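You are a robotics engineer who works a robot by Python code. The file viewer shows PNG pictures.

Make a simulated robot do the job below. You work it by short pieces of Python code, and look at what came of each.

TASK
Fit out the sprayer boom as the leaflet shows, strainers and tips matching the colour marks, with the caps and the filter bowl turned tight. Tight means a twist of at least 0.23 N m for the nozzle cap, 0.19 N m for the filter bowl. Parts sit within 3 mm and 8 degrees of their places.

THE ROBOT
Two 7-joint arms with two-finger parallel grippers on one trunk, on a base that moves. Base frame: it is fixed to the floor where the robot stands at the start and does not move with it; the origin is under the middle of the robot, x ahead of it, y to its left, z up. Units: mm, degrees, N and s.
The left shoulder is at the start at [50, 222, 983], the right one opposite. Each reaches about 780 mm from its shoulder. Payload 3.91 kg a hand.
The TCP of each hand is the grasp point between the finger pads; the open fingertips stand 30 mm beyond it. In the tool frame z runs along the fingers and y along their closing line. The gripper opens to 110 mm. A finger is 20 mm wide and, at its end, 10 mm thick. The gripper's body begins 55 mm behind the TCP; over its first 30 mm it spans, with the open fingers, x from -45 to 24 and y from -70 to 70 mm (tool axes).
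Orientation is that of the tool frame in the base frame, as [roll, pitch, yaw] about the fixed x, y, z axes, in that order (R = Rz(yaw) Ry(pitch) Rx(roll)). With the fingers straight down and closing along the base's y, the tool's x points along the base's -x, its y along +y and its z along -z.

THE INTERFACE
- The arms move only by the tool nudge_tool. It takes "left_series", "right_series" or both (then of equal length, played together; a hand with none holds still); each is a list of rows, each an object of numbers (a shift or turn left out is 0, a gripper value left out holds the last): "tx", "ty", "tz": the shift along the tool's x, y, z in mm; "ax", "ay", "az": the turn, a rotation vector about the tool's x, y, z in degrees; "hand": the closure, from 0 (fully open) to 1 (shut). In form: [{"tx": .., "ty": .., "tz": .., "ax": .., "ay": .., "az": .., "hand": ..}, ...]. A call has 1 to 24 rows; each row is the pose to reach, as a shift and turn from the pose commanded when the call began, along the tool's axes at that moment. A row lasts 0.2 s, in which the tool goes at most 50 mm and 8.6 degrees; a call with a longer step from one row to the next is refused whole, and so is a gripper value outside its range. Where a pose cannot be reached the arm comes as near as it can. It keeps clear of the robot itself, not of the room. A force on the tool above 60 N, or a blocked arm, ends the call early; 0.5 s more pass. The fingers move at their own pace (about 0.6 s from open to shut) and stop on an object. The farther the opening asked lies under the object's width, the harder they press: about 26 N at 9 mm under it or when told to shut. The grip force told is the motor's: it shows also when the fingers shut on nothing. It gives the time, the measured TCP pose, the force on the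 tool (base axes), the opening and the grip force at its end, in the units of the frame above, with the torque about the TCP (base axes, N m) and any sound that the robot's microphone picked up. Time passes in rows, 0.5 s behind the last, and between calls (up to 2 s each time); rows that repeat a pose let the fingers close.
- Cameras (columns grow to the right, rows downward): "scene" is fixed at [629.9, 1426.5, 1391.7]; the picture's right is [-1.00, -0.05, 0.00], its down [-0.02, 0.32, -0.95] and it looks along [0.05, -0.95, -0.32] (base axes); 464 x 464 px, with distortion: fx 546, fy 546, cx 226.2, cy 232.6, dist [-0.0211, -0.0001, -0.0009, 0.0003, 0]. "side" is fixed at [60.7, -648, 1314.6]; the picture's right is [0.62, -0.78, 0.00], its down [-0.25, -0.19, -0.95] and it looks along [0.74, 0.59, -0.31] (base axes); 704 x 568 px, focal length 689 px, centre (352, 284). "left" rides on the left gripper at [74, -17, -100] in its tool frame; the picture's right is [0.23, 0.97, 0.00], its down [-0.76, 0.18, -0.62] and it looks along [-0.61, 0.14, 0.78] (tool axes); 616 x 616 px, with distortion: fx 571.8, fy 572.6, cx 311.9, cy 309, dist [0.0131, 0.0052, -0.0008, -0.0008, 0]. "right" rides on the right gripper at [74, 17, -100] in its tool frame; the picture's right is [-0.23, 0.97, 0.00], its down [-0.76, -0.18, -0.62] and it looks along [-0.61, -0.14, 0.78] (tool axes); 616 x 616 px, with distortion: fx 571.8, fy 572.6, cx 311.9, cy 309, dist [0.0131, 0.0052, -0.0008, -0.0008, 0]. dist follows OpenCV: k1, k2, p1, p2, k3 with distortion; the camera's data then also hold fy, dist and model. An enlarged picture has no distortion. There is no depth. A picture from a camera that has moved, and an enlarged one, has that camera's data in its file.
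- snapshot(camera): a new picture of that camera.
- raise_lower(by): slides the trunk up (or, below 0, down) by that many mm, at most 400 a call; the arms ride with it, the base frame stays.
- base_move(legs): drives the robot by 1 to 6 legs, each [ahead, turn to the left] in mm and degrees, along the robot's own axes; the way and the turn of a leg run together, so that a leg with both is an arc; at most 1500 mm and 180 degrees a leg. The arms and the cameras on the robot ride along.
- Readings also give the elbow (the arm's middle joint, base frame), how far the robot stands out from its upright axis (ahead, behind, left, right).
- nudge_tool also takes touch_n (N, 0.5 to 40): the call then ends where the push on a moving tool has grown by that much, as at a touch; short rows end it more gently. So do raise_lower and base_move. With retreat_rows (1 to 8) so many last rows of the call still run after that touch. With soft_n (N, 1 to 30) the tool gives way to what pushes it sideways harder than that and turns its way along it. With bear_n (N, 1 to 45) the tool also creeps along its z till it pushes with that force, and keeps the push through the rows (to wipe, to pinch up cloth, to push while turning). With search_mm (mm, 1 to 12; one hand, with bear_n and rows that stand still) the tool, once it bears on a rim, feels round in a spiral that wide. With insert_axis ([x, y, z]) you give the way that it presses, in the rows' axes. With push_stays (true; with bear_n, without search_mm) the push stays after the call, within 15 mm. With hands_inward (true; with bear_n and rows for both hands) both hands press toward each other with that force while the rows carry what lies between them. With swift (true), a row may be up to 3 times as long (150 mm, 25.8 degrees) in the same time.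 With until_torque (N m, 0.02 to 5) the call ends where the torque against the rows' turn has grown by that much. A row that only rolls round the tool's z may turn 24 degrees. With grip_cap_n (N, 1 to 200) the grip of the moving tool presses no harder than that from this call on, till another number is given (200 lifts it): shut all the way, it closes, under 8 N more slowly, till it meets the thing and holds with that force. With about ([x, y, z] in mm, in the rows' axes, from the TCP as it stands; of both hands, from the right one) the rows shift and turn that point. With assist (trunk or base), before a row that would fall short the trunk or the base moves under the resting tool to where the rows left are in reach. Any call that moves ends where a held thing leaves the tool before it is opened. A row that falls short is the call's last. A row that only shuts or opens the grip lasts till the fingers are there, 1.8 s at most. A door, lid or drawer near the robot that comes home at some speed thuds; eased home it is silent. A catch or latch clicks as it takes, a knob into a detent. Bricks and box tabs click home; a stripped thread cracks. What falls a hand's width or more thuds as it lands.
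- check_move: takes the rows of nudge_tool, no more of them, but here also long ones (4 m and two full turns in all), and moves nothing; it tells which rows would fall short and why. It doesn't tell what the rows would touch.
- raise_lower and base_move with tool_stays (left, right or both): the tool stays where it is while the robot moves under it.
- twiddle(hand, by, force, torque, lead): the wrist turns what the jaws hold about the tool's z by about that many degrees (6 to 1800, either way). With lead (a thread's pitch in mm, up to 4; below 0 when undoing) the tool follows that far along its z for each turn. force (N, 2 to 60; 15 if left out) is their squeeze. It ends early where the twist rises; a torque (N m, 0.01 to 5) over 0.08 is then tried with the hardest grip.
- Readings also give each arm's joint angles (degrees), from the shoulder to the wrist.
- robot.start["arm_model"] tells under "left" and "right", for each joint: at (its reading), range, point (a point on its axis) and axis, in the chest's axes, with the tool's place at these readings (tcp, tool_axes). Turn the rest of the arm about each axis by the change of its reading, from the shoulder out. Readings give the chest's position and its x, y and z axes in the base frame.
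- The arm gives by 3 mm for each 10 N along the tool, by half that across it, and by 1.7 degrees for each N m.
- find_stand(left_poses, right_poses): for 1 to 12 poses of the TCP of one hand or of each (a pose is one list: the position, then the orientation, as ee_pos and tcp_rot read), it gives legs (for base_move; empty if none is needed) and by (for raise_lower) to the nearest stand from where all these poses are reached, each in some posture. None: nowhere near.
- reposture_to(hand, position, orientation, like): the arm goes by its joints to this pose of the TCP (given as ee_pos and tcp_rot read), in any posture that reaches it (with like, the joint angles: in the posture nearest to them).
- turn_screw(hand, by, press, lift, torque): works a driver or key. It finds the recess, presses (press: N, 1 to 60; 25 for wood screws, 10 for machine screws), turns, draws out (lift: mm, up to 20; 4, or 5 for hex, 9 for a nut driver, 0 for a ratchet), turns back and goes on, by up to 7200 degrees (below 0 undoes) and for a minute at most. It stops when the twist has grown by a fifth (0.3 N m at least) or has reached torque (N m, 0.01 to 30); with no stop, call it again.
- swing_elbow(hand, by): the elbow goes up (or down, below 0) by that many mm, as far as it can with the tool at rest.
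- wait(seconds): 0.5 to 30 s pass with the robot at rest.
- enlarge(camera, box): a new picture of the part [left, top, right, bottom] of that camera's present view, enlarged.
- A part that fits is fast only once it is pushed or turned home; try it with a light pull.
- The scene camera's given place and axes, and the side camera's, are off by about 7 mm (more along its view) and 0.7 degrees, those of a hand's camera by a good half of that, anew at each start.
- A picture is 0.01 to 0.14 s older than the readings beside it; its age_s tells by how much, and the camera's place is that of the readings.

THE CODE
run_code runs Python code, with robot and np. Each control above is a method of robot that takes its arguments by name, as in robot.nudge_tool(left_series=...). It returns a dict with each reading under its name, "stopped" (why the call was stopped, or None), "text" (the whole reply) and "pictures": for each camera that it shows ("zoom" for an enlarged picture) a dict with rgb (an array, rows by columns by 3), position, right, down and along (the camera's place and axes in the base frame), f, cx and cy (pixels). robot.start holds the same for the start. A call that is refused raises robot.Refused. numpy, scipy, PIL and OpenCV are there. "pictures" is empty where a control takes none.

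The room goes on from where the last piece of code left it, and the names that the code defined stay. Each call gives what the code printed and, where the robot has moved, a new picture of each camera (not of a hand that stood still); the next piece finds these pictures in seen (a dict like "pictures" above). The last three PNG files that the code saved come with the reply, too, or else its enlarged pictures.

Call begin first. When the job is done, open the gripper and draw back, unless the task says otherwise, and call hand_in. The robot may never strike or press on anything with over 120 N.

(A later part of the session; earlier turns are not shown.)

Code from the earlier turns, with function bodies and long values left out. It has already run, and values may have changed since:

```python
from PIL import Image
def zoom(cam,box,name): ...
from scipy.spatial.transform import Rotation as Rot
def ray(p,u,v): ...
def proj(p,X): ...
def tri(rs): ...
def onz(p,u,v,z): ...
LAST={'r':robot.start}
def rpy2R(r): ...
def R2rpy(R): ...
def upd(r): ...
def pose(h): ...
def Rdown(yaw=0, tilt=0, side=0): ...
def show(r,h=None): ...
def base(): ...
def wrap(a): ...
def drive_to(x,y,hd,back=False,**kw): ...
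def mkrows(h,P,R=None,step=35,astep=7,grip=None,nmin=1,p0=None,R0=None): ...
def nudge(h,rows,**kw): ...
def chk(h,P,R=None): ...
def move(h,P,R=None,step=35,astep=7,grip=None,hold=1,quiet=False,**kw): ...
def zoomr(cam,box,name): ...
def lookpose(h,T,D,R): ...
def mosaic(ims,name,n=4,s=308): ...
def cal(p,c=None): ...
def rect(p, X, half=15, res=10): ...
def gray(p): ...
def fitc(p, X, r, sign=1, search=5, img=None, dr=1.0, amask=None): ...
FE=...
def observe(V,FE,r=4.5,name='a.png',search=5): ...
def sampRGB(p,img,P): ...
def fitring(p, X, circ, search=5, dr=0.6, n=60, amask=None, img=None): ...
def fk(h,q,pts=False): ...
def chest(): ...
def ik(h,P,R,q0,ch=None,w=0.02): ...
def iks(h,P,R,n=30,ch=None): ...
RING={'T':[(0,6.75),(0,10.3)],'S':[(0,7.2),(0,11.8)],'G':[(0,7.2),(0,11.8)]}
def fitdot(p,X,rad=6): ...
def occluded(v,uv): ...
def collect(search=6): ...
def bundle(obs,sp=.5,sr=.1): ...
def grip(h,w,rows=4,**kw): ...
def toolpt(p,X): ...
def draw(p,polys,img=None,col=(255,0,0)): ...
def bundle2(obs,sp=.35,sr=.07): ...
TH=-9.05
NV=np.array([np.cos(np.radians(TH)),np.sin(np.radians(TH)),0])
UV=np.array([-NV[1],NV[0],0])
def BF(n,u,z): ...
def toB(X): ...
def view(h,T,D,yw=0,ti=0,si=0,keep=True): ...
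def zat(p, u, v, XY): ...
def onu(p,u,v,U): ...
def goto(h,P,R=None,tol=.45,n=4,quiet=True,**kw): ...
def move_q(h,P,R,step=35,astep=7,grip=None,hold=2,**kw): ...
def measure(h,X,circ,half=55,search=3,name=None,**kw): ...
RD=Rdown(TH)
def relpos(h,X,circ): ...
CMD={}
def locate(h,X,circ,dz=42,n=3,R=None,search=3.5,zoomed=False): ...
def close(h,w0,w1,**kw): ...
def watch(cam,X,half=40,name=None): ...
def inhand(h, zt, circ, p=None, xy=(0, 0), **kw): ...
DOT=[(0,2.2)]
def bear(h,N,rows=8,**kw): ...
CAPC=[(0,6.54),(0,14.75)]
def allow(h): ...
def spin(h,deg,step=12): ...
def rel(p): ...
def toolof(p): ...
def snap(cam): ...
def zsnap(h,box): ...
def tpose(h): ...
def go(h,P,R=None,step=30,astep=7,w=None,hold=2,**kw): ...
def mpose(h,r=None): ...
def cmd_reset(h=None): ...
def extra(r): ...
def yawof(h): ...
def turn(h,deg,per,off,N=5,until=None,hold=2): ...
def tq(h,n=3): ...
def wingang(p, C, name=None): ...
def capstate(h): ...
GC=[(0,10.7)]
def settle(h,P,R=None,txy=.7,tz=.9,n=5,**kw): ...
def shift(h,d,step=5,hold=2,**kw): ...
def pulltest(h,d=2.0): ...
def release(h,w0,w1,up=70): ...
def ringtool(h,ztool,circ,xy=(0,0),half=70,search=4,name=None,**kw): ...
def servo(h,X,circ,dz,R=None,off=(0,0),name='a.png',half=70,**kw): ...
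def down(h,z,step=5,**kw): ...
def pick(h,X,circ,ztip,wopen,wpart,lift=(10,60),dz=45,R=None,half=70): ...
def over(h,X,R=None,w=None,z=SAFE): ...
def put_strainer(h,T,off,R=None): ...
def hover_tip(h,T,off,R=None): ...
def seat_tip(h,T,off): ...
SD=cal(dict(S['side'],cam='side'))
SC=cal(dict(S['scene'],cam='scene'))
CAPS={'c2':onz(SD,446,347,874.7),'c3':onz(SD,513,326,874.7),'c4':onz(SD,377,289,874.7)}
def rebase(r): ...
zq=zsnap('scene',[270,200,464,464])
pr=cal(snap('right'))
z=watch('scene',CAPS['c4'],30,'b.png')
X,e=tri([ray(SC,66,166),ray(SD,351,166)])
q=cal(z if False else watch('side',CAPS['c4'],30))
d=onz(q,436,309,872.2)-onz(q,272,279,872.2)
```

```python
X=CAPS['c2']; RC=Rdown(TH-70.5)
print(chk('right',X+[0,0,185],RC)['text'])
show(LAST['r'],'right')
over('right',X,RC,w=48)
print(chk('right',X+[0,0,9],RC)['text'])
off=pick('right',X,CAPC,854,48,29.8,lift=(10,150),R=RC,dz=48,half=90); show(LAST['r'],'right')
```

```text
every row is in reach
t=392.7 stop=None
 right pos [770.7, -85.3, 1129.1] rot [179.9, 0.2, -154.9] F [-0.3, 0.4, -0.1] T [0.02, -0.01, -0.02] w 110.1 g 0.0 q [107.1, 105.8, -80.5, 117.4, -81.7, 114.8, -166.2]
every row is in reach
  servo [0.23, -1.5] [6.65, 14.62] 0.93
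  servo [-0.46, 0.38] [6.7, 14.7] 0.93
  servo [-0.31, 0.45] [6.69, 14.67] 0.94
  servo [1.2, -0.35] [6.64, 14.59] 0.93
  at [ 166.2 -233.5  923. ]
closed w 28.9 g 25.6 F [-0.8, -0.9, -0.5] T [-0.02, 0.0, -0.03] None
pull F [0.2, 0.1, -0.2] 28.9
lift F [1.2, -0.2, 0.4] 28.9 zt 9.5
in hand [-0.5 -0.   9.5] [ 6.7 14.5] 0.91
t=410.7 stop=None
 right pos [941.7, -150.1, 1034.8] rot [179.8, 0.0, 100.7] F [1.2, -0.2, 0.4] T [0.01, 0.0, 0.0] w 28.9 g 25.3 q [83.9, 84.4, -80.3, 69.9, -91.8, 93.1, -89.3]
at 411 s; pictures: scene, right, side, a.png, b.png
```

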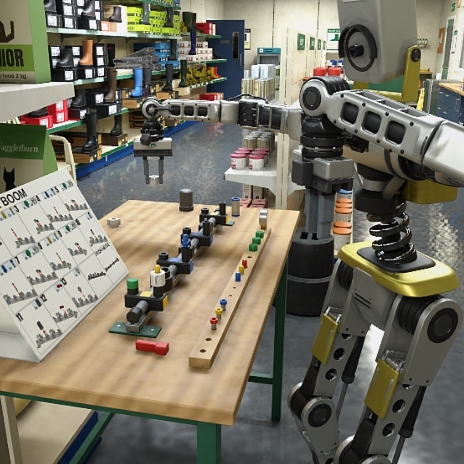

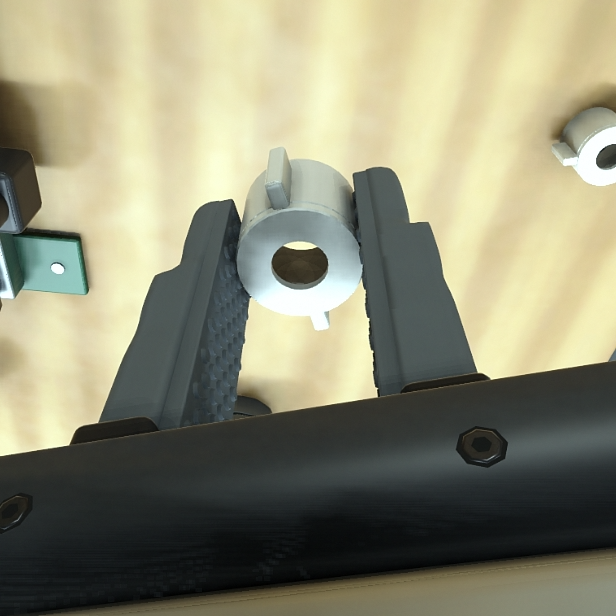

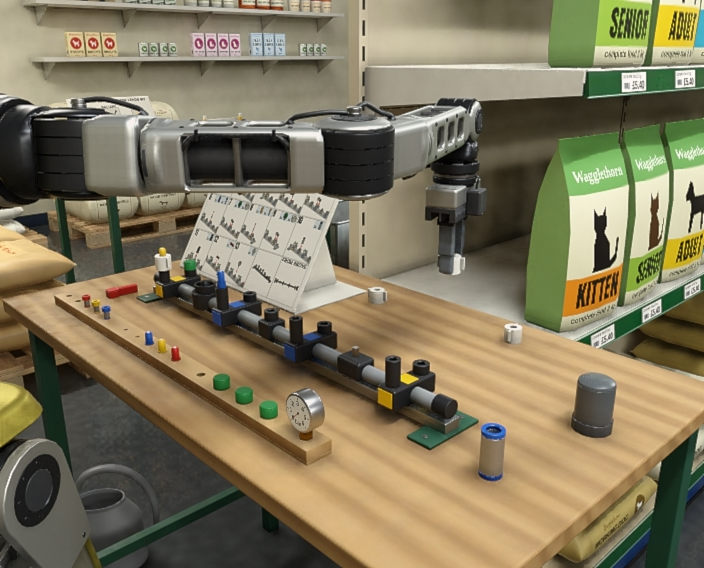

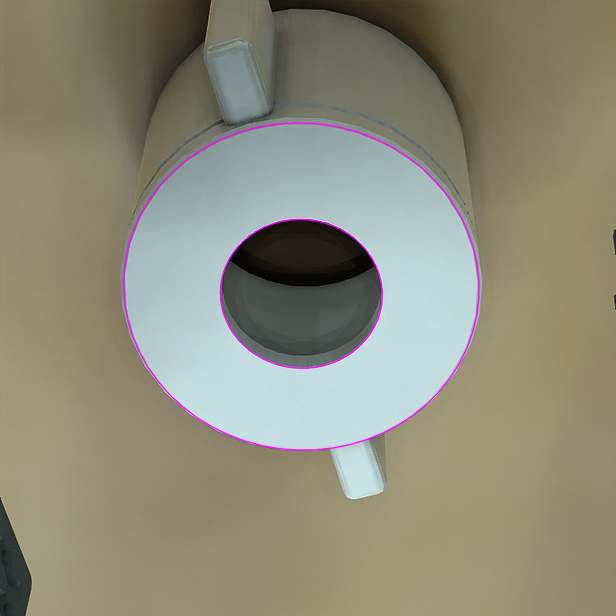

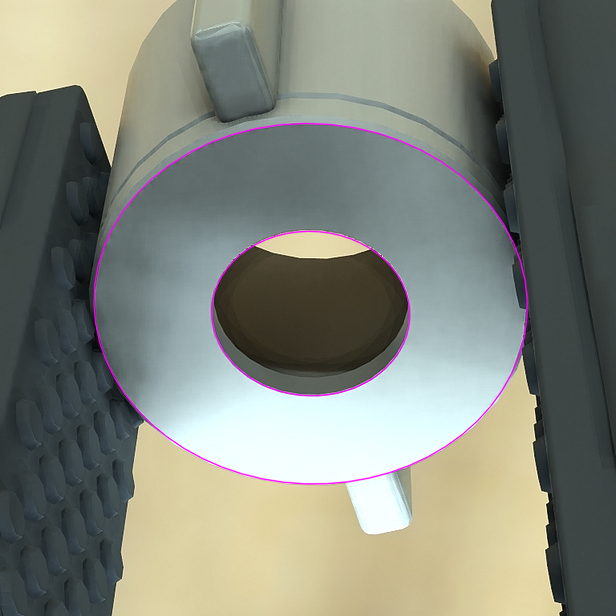

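```python
def servo(h,X,circ,dz,R=None,off=(0,0),name='a.png',half=70,tol=.6,**kw):
    R=RD if R is None else R; o=np.array([off[0],off[1],0.])
    P=np.array(X,float)+[0,0,dz]-R@o
    r=go(h,P+[0,0,6],R); r=go(h,P,R)
    if r['stopped']: raise RuntimeError('stopped')
    for i in range(5):
        m,rs,q=ringtool(h,CMD[h][0][2]-X[2],circ,xy=off[:2],name=name,half=half,**kw); e=np.r_[m[:2]-o[:2],0]
        print('  servo',e[:2].round(2).tolist(),np.round(rs,2).tolist(),round(q,2))
        if q<.3: raise RuntimeError('poor fit')
        if np.linalg.norm(e)<tol: break
        shift(h,R@e+[0,0,2.5*(-1)**i])
    print('  at',toB(CMD[h][0]+R@o))
def wings_inhand(h,off):
    p=snap(h); C=toolpt(p,off)[0]; return wingang(p,C)
def hover_cap(h,T,off,R):
    TP=T+[0,0,28.5]
    over(h,T,R,z=1070); w=wings_inhand(h,off); print('wings',w)
    R=Rot.from_euler('z',-w if abs(w)<25 else 0,degrees=True).as_matrix()@R
    servo(h,TP,DOT,off[2]+74,R,off=off,half=60)
    r=down(h,TP[2]+off[2]+30,step=8)
    r=down(h,TP[2]+off[2]+6.5,step=4,touch_n=2.5)
    for i in range(3):
        m,rs,q=ringtool(h,CMD[h][0][2]-TP[2],DOT,xy=off[:2],half=55,name='a.png',search=3); e=np.r_[m[:2]-off[:2],0]; print('dot in hole',e,rs,q)
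        if q<.5 or np.linalg.norm(e)<.7: break
        shift(h,CMD[h][1]@e)
    z2=watch('scene',T+[0,0,15],30,'b.png'); z3=watch('side',T+[0,0,15],35,'c.png')
print(chk('right',FE['T2']+[0,0,130],RD)['text'])
hover_cap('right',FE['T2'],off,RD); print(allow('right'))
```

```text
every row is in reach
wings 2.5500000000000114
  servo [1.25, -0.71] [2.16] 1.0
  servo [0.75, -0.43] [2.16] 1.0
  servo [0.62, -0.6] [2.16] 1.0
  servo [0.29, 0.72] [2.16] 1.0
  servo [0.24, -0.02] [2.16] 1.0
  at [ -28.9   99.7 1051.3]
dot in hole [-0.3  0.1  0. ] [2.1] 1.0
(["right joints allow a turn about the tool's z of: [260.0, -80.0]"], [78.3, 55.5, -83.4, 113.5, -97.3, 89.7, -84.6])
at 423 s; pictures: scene, right, side, a.png, b.png, c.png
```

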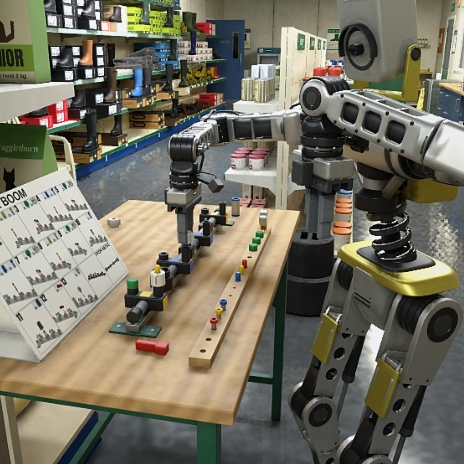

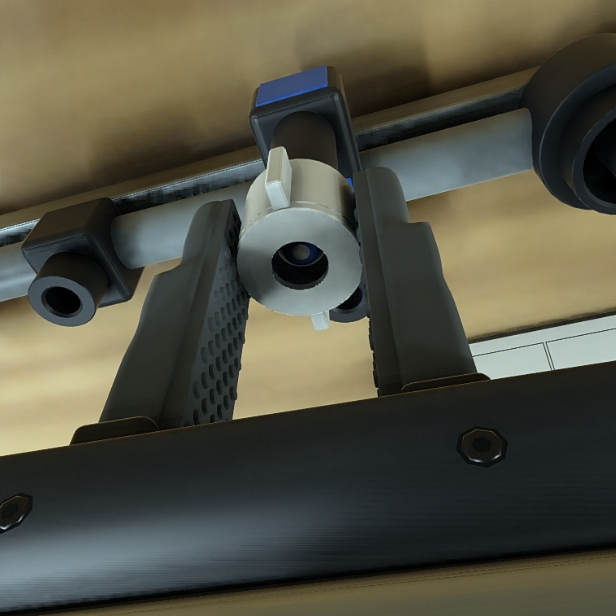

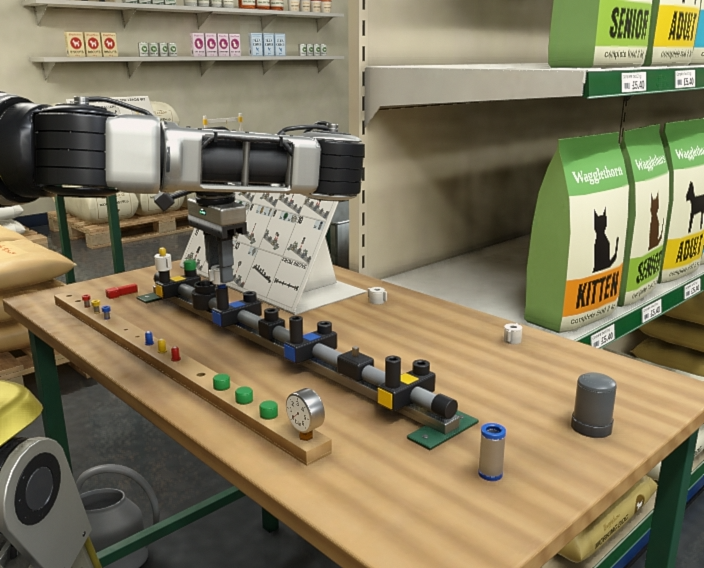

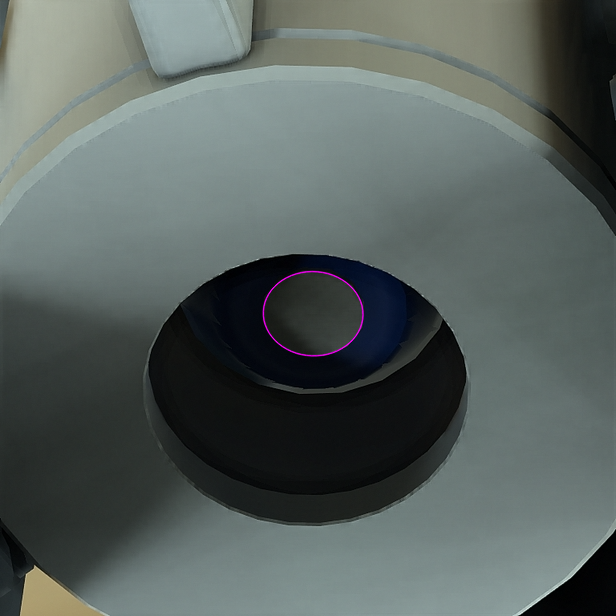

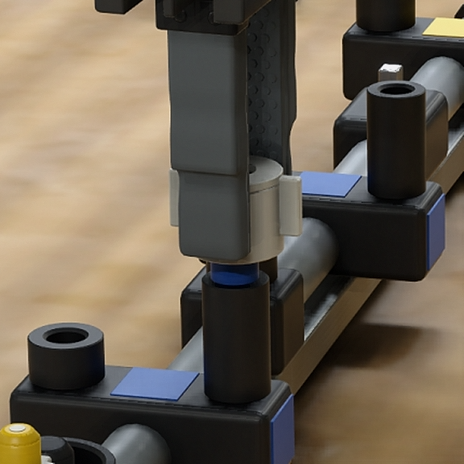

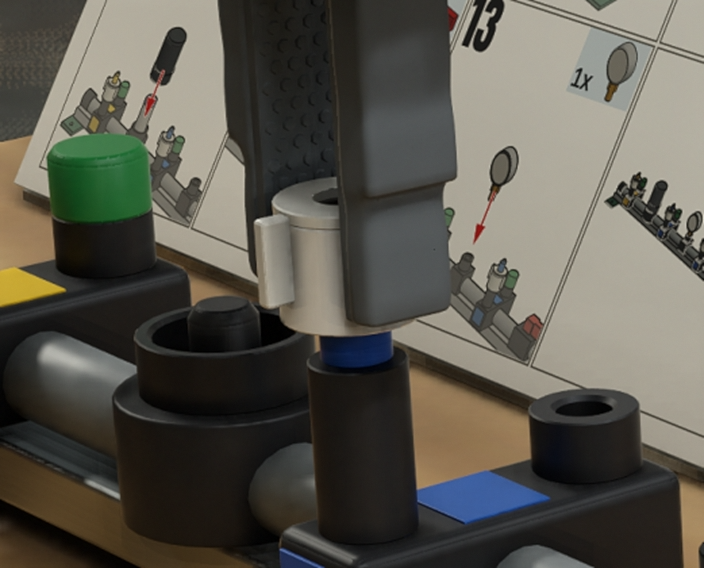

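```python
def capwings(h,off):
    P=mpose(h)[0]; p=snap(h); m,rs,q=inhand(h,off[2],[(0,14.7)],p,xy=off[:2]); return wingang(p,toolpt(p,m)[0])
def screw_cap(h,T,off):
    r=down(h,T[2]+10+off[2],step=2,touch_n=4); z=CMD[h][0][2]-off[2]; print('cap top at',z,r[h+'_wrist_force'])
    if z>957: raise RuntimeError('cap stuck high')
    r=bear(h,5,4); print('wings',capwings(h,off))
    r=turn(h,65,6,off,until=.2); print('   wings',capwings(h,off))
    if r['stopped']: raise RuntimeError('early torque')
    for d in (10,8,5,3,3,2):
        r=turn(h,d,2,off,N=4,until=.45); print('   wings',capwings(h,off))
        if r['stopped']: break
    print('torque',tq(h,3))
screw_cap('right',FE['T2'],off)
```

```text
STOP stopped in row 12 (right hand): the force on the tool changed by as much as was asked; the commanded pose now lies on the row's line, as far along as the tool got []
cap top at 955.5179980658377 [0.8, -1.8, -0.4]
bear 5 moved [0. 0. 0.] z 964.7 F [0.0, -1.8, 5.8] [-0.13, -0.91, 4.74] T [-0.1, 0.04, 0.03] w 28.9 None []
wings 0.05000000000001137
turned 64.7 z 963.9 F [-1.0, -3.5, 2.7] T [-0.03, 0.05, 0.04] w 28.9 j7 -20.7 None []
   wings -66.94999999999999
turned 9.9 z 963.8 F [-0.2, -3.2, 2.7] T [0.0, 0.01, 0.18] w 28.9 j7 -10.7 None []
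   wings -74.94999999999999
turned 7.7 z 961.9 F [0.5, -3.2, 4.6] T [-0.1, 0.06, 0.21] w 28.9 j7 -2.9 None []
   wings -82.44999999999999
turned 5.1 z 963.2 F [0.3, -1.2, 5.2] T [-0.02, 0.02, 0.2] w 28.9 j7 2.1 None []
   wings -85.44999999999999
turned 3.3 z 962.8 F [-0.1, 0.1, 4.3] T [-0.02, 0.03, 0.26] w 28.9 j7 5.3 None []
   wings -86.94999999999999
turned 2.8 z 961.9 F [1.3, -0.9, 5.0] T [-0.04, 0.06, 0.24] w 28.8 j7 8.0 None []
   wings -87.94999999999999
turned 2.0 z 961.8 F [0.1, -1.1, 4.8] T [0.01, 0.03, 0.26] w 28.8 j7 10.0 None []
   wings -89.94999999999999
torque [0.23, 0.17, 0.16]
at 438 s; pictures: scene, right, side
```

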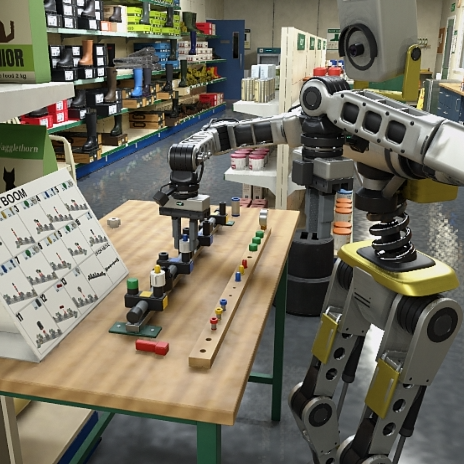

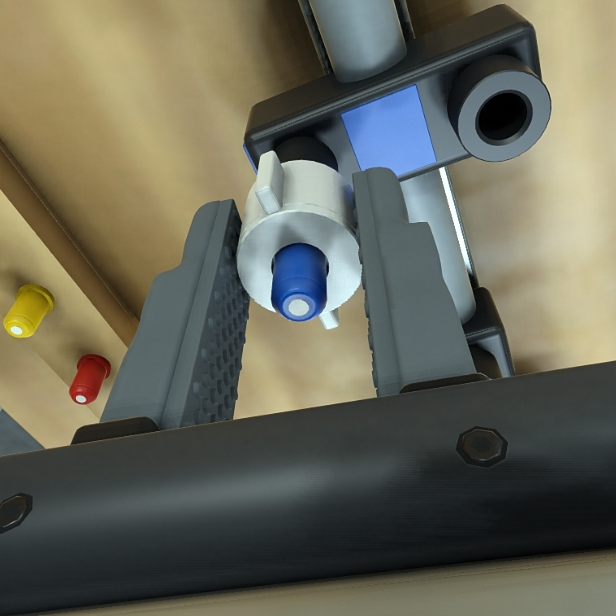

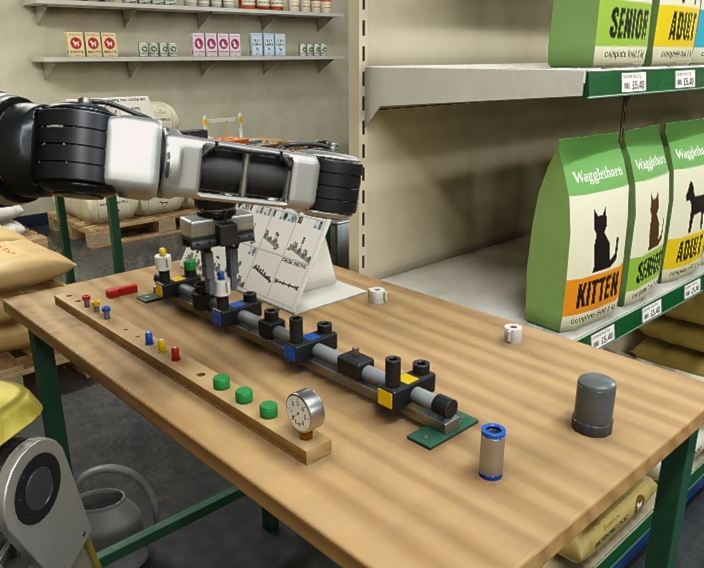

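```python
def relwing(h,off):
    w=capwings(h,off); return (w-(yawof(h)-TH)+90)%180-90,w
def wing_tighten(h,off,target=.34):
    nudge(h,[{'hand':1-w/110} for w in (26,32,36,36)]); cmd_reset(h)
    m,rs,q=ringtool(h,off[2],[(0,14.7)],half=90); print('cap axis',m,q)
    shift(h,CMD[h][1]@np.array([m[0],m[1],0]))
    phi,w=relwing(h,[0,0,off[2]]); print('phi',phi,'wings',w)
    if not -10<phi<30: raise RuntimeError('phi')
    turn(h,43-phi,6,[0,0],N=None)
    close(h,33,15)
    for i in range(14):
        r=turn(h,1.5,.75,[0,0],N=3,until=.42,hold=2)
        if r['stopped'] or r[h+'_torque'][2]>target: break
    print('torque',tq(h,3))
wing_tighten('right',off)
z=zsnap('right',[200,130,420,350]); Image.fromarray(z['rgb']).save('a.png')
```

```text
cap axis [-0.8 -0.   9.5] 0.6833333333333333
phi 8.500000000000028 wings -89.94999999999999
turned 34.6 z 961.3 F [-0.6, -0.3, 1.0] T [-0.02, 0.03, -0.01] w 35.5 j7 44.6 None []
closed w 28.9 g 25.6 F [-0.4, 0.2, 0.7] T [-0.02, 0.02, -0.02] None
turned 1.1 z 960.9 F [-0.4, -0.2, 2.4] T [0.01, 0.01, 0.23] w 28.9 j7 45.5 None []
turned 1.4 z 960.9 F [0.9, -1.4, 5.2] T [-0.02, 0.01, 0.32] w 28.9 j7 47.0 None []
turned 1.6 z 961.6 F [0.9, -0.3, 2.4] T [-0.01, 0.0, 0.31] w 28.9 j7 48.7 None []
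turned 1.2 z 960.8 F [0.7, -0.3, 2.0] T [0.0, -0.02, 0.31] w 28.8 j7 49.9 None []
turned 1.6 z 960.8 F [2.4, -0.8, 4.4] T [0.0, 0.03, 0.42] w 28.9 j7 51.5 None []
torque [0.43, 0.39, 0.4]
at 451 s; pictures: scene, right, side, a.png
```

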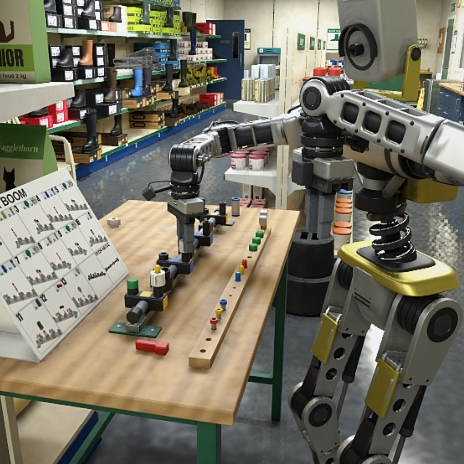

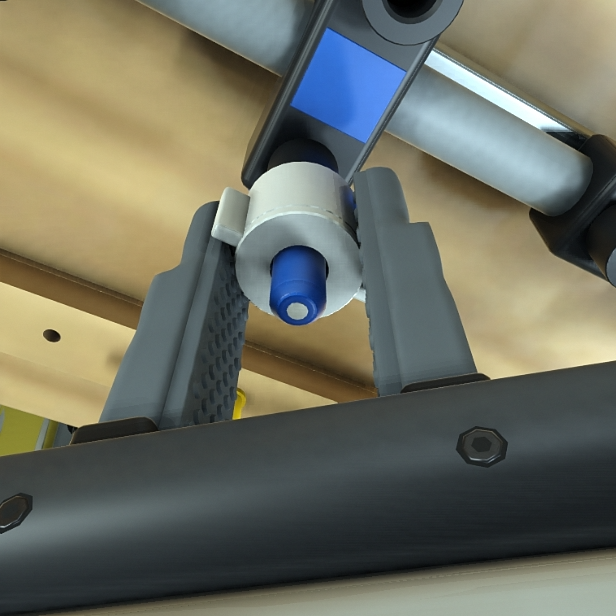

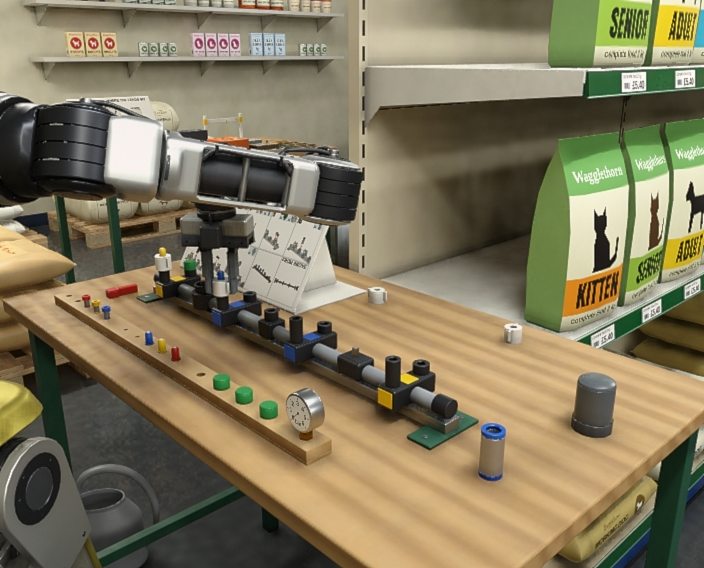

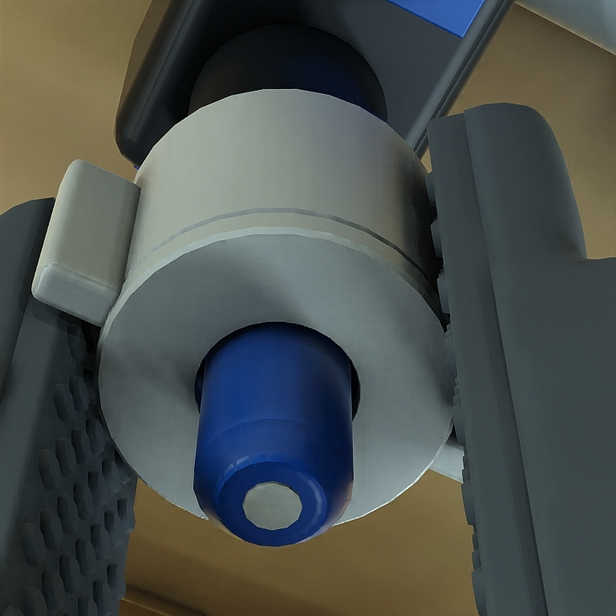

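```python
def release_cap(h,T):
    release(h,26,52,up=50)
    C,rs,q=measure(h,T+[0,0,12.3],[(0,14.7)],half=90,search=4); p=zsnap(h,[200,60,420,280]); print('final wings',wingang(p,C),toB(C),q)
    z2=watch('scene',T+[0,0,10],30,'b.png'); z3=watch('side',T+[0,0,10],35,'c.png')
release_cap('right',FE['T2'])
go('right',CMD['right'][0]+[0,0,70])
go('right',BF(0,-100,1110),Rdown(TH-60),w=38); go('right',BF(0,-100,1110),Rdown(TH+25))
rebase(robot.base_move(legs=[[0,-35]]))
```

```text
final wings 89.55000000000001 [-28.5  98.8 952.3] 0.8666666666666667
base [-485.3   52. ] hd 1.2500000000000009 None [365.0, 293.0, 537.0, 581.0] []
at 463 s; pictures: scene, right, left, side, b.png, c.png
```

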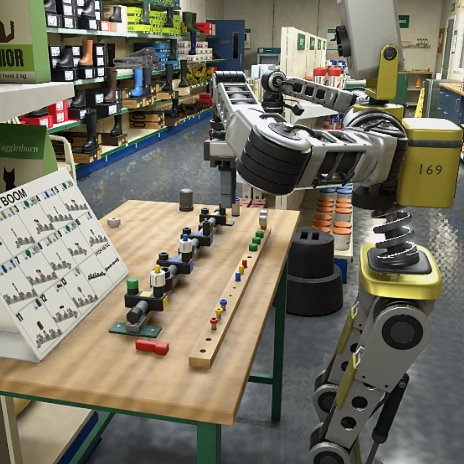

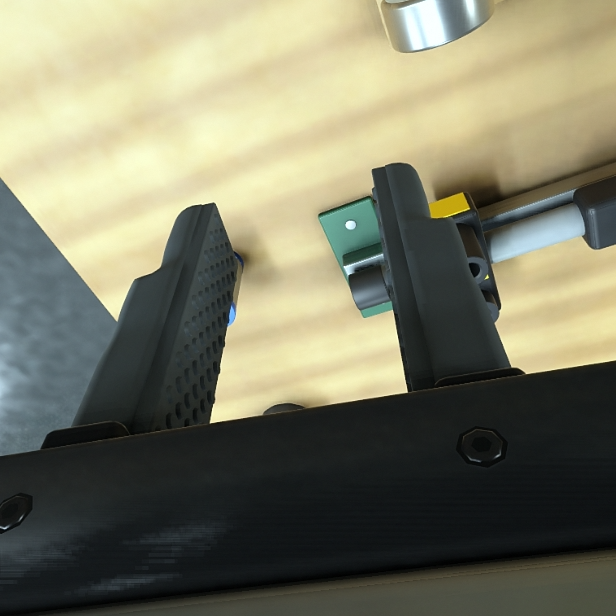

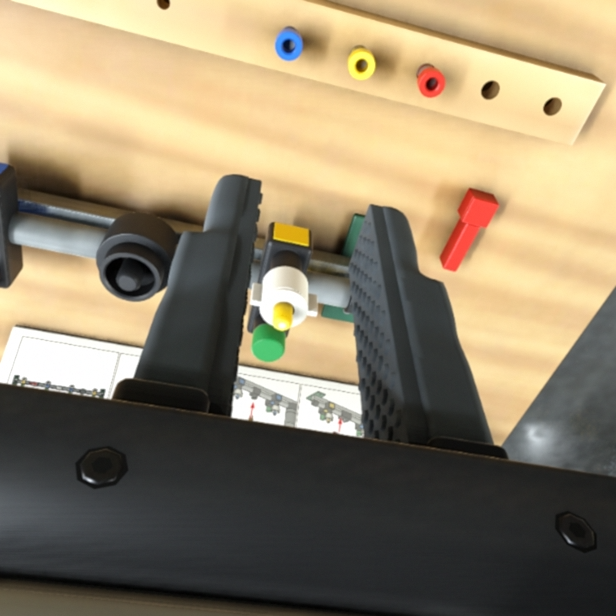

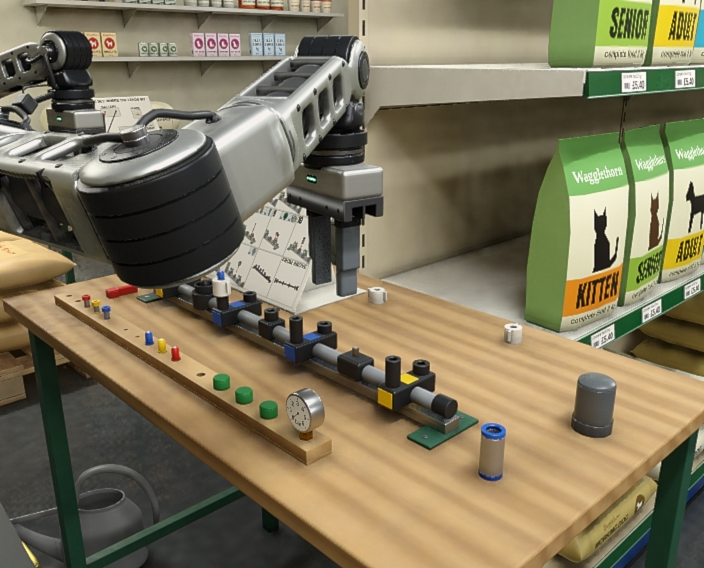

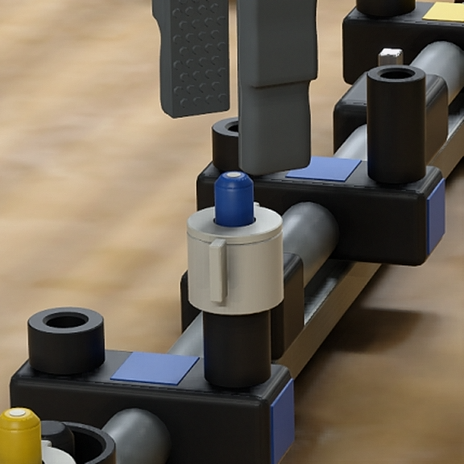

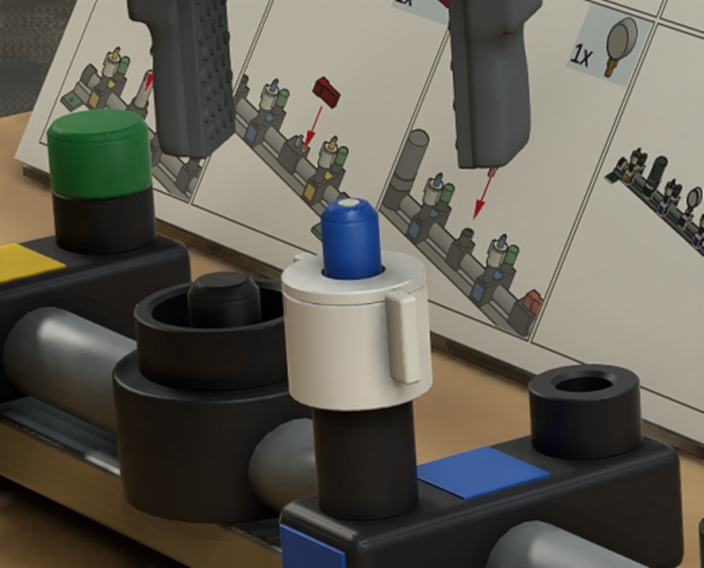

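```python
go('left',BF(-200,430,1130),RD)
X=BF(-160.5,-94,883.5); over('right',X,w=38)
off=pick('right',X,GC,872.5,38,24,lift=(16,120),dz=48)
def hover_green(h,Sx,off,R=None):
    over(h,Sx,R); servo(h,Sx,RING['S'],off[2]+73,R,off=off)
    r=down(h,Sx[2]+off[2]+28.5,step=8)
    z2=watch('scene',Sx+[0,0,10],30,'b.png'); z3=watch('side',Sx+[0,0,10],35,'c.png')
hover_green('right',FE['S2'],off)
```

```text
servo [-1.71, -0.61] [10.75] 0.58
  servo [-0.63, -0.93] [10.83] 0.67
  servo [-0.24, 0.51] [10.8] 0.58
  at [-158.9  -95.7  932.4]
closed w 22.8 g 25.2 F [-0.5, -0.3, 0.1] T [0.03, 0.03, 0.01] None
pull F [0.4, 0.2, 0.0] 22.8
lift F [0.4, -0.5, 0.4] 22.8 zt 18.9
in hand [ 0.1 -0.2 18.9] [10.7] 0.65
  servo [0.58, 2.23] [7.29, 11.88] 0.83
  servo [-0.25, -0.22] [7.3, 11.89] 0.74
  at [  27.6  101.9 1010.1]
at 487 s; pictures: scene, right, left, side, a.png, b.png, c.png
```

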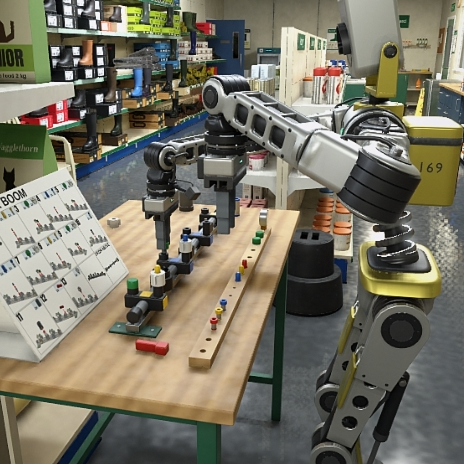

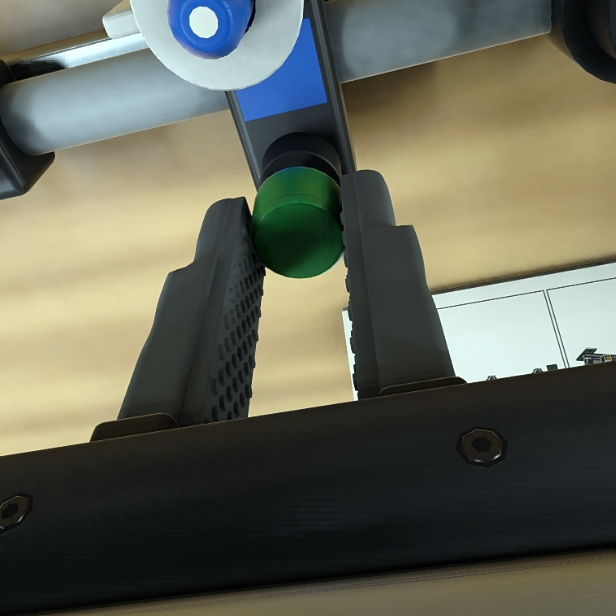

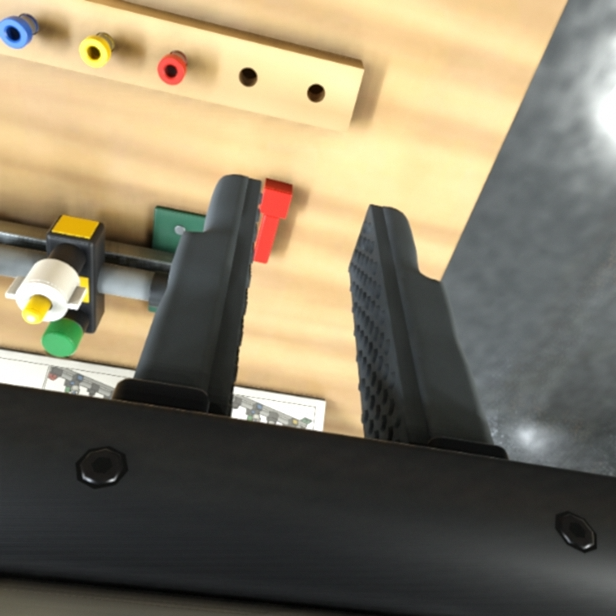

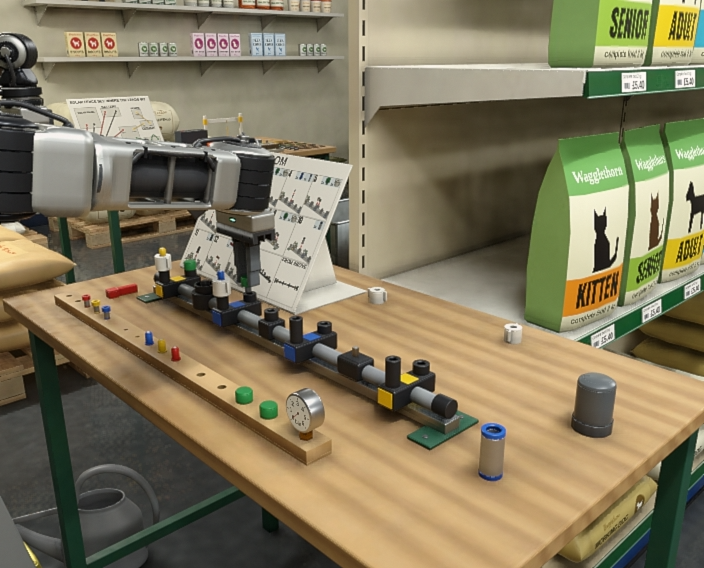

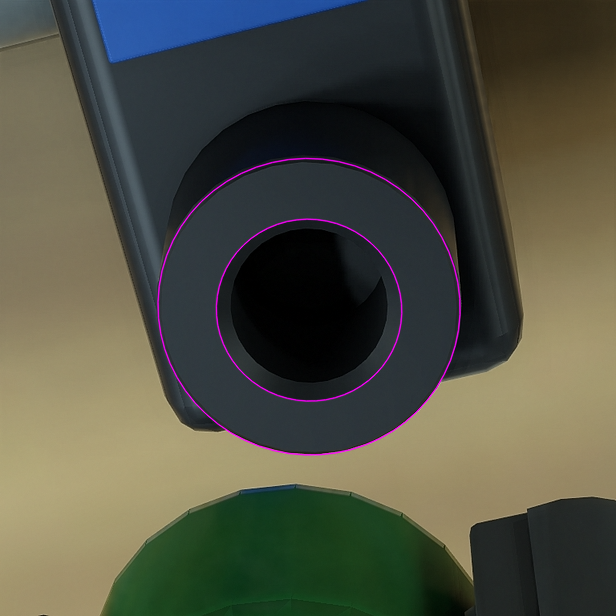

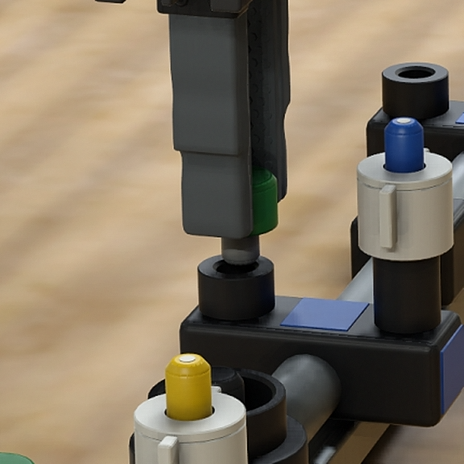

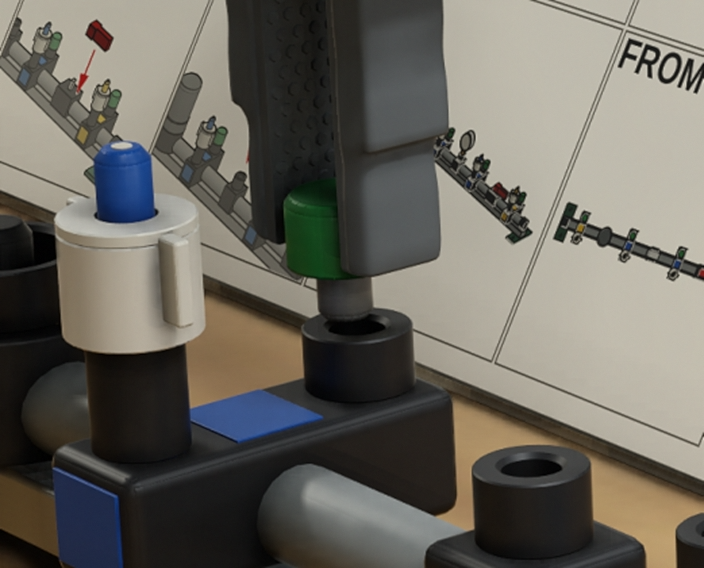

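```python
print(pose('right')[0],LAST['r']['right_tcp_rot'])
shift('right',1.5*NV-1.7*UV)
z3=watch('side',FE['S2']+[0,0,10],35,'a.png')
def seat_green(h,Sx,off):
    r=bear(h,8,8); 
    if CMD[h][0][2]-off[2]>Sx[2]+15.2+7.5: raise RuntimeError('on the rim')
    r=bear(h,15,7); print('top z',CMD[h][0][2]-off[2],'expected',Sx[2]+15)
    # light pull
    for i in range(5):
        r=nudge(h,[{'tz':-1.5}]*3); f=r[h+'_wrist_force'][2]
        if f<-2.5: break
    print('pull Fz',f,'after',1.5*(i+1),'mm',extra(r)); nudge(h,[{'tz':1.5}]*3)
    release(h,20,38,up=75)
    z2=watch('scene',Sx+[0,0,10],30,'b.png'); z3=watch('side',Sx+[0,0,10],35,'c.png')
seat_green('right',FE['S2'],off)
```

```text
[855.7 199.8 962.7] [-179.8, 0.2, 171.0]
bear 8 moved [ 0.1  0.2 -7.4] z 954.2 F [2.1, 0.0, 6.8] [1.28, 0.49, 3.99] T [-0.03, -0.08, -0.03] w 22.8 None []
bear 15 moved [ 1.1  0.7 -4.9] z 949.3 F [0.9, -1.6, 14.4] [1.06, -0.55, 10.78] T [-0.04, 0.02, 0.0] w 22.8 None ['heard: snap']
top z 930.517732265872 expected 930.4
pull Fz 0.6 after 7.5 mm []
at 500 s; pictures: scene, right, side, a.png, b.png, c.png
```

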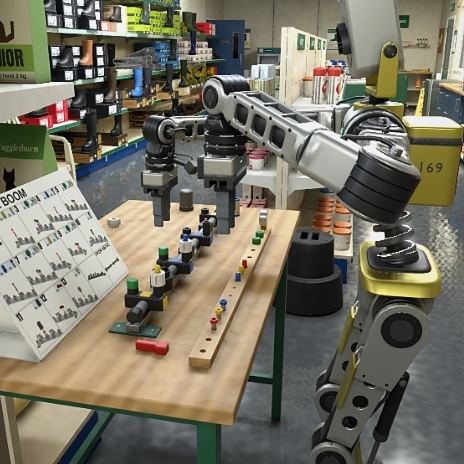

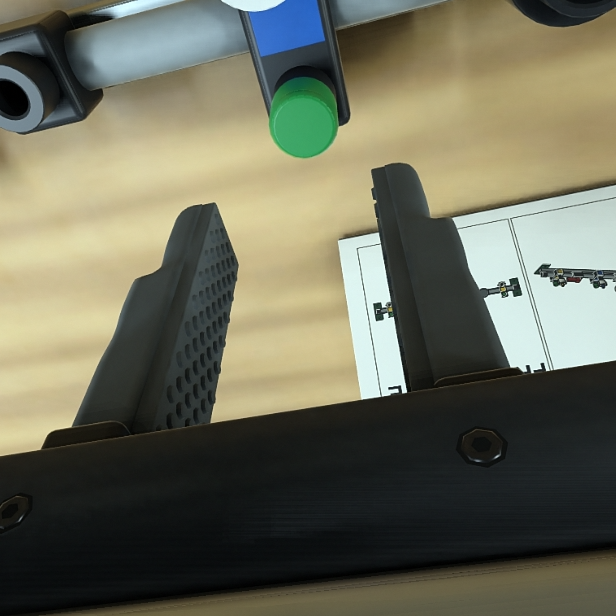

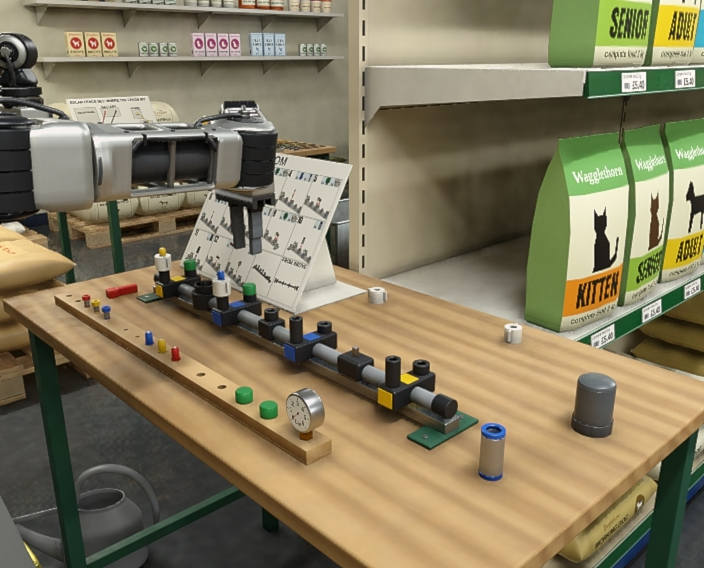

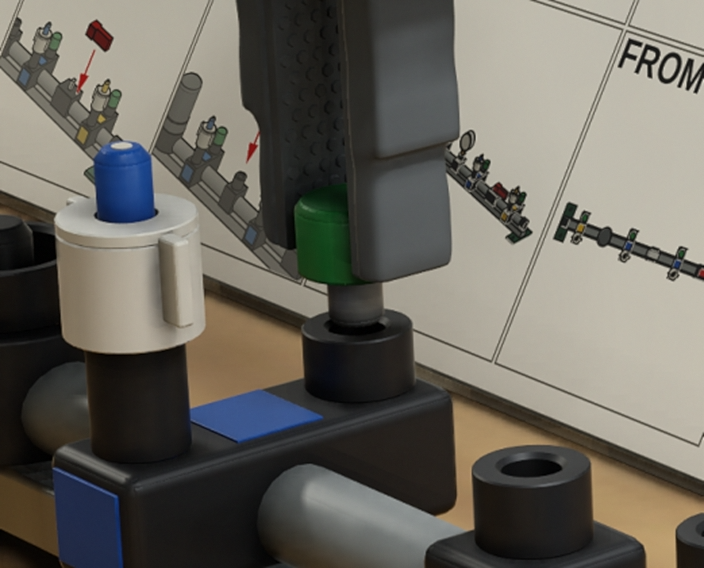

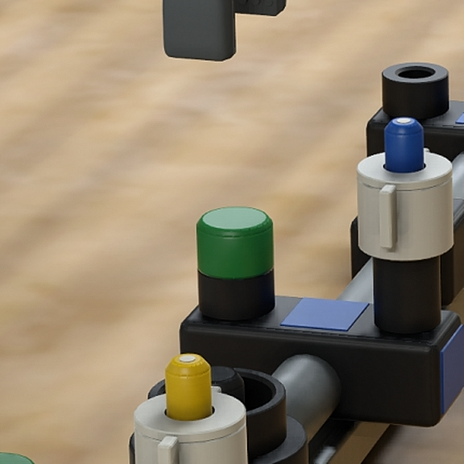

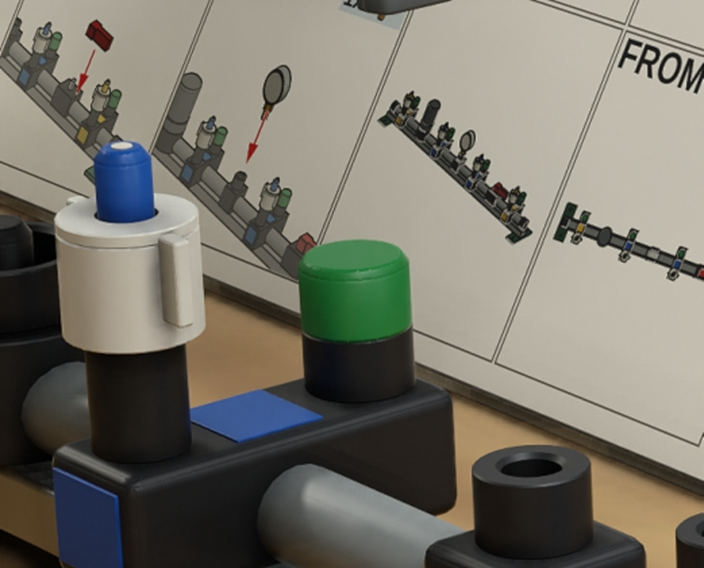

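```python
go('left',BF(-260,560,1130),RD)
X=BF(-160.7,272.6,891)
print(chk('right',[X[0],X[1],1060],RD)['text'])
over('right',X,w=26); print(chk('right',X+[0,0,22],RD)['text']); show(LAST['r'])
```

```text
STOP None ['left hand out of reach, approached as far as the arm can: row 5 (row 5: joint 6, 7 at its end (1 is at the shoulder); short by 12.0 mm and 0.0 degrees)']
right hand would fall short: row 8 (row 8: joint 2 at its end (1 is at the shoulder); short by 18.0 mm and 0.0 degrees; no clear posture reaches the last pose from here; it does with the tool turned by [12.0, 9.0, 0.0] degrees about the base axes; with assist the robot looks for a place from which the rows are in reach)
STOP None ['right hand out of reach, approached as far as the arm can: row 9 (row 9: joint 2 at its end (1 is at the shoulder); short by 18.0 mm and 0.0 degrees)']
right hand would fall short: row 2, 3, 4, 5 (row 2: joint 2 at its end (1 is at the shoulder); short by 30.0 mm and 0.0 degrees; no clear posture reaches the last pose from here; it does with the tool turned by [12.0, 9.0, 0.0] degrees about the base axes; with assist the robot looks for a place from which the rows are in reach)
t=504.5 stop=None
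 left pos [649.6, 687.5, 1132.4] rot [-179.9, -0.1, 170.8] F [0.3, 0.1, 0.6] T [-0.01, -0.01, 0.0] w 25.8 g 0.0 q [104.9, 106.8, -78.8, 114.4, -83.0, 115.0, -172.6]
 right pos [707.8, 386.4, 1060.8] rot [-179.9, 0.0, 170.9] F [-0.5, 0.0, 0.2] T [0.02, 0.04, 0.0] w 26.0 g 0.1 q [95.4, -23.6, -87.9, 64.3, -85.4, 92.2, -90.6]
at 504 s; pictures: scene, right, left, side
```

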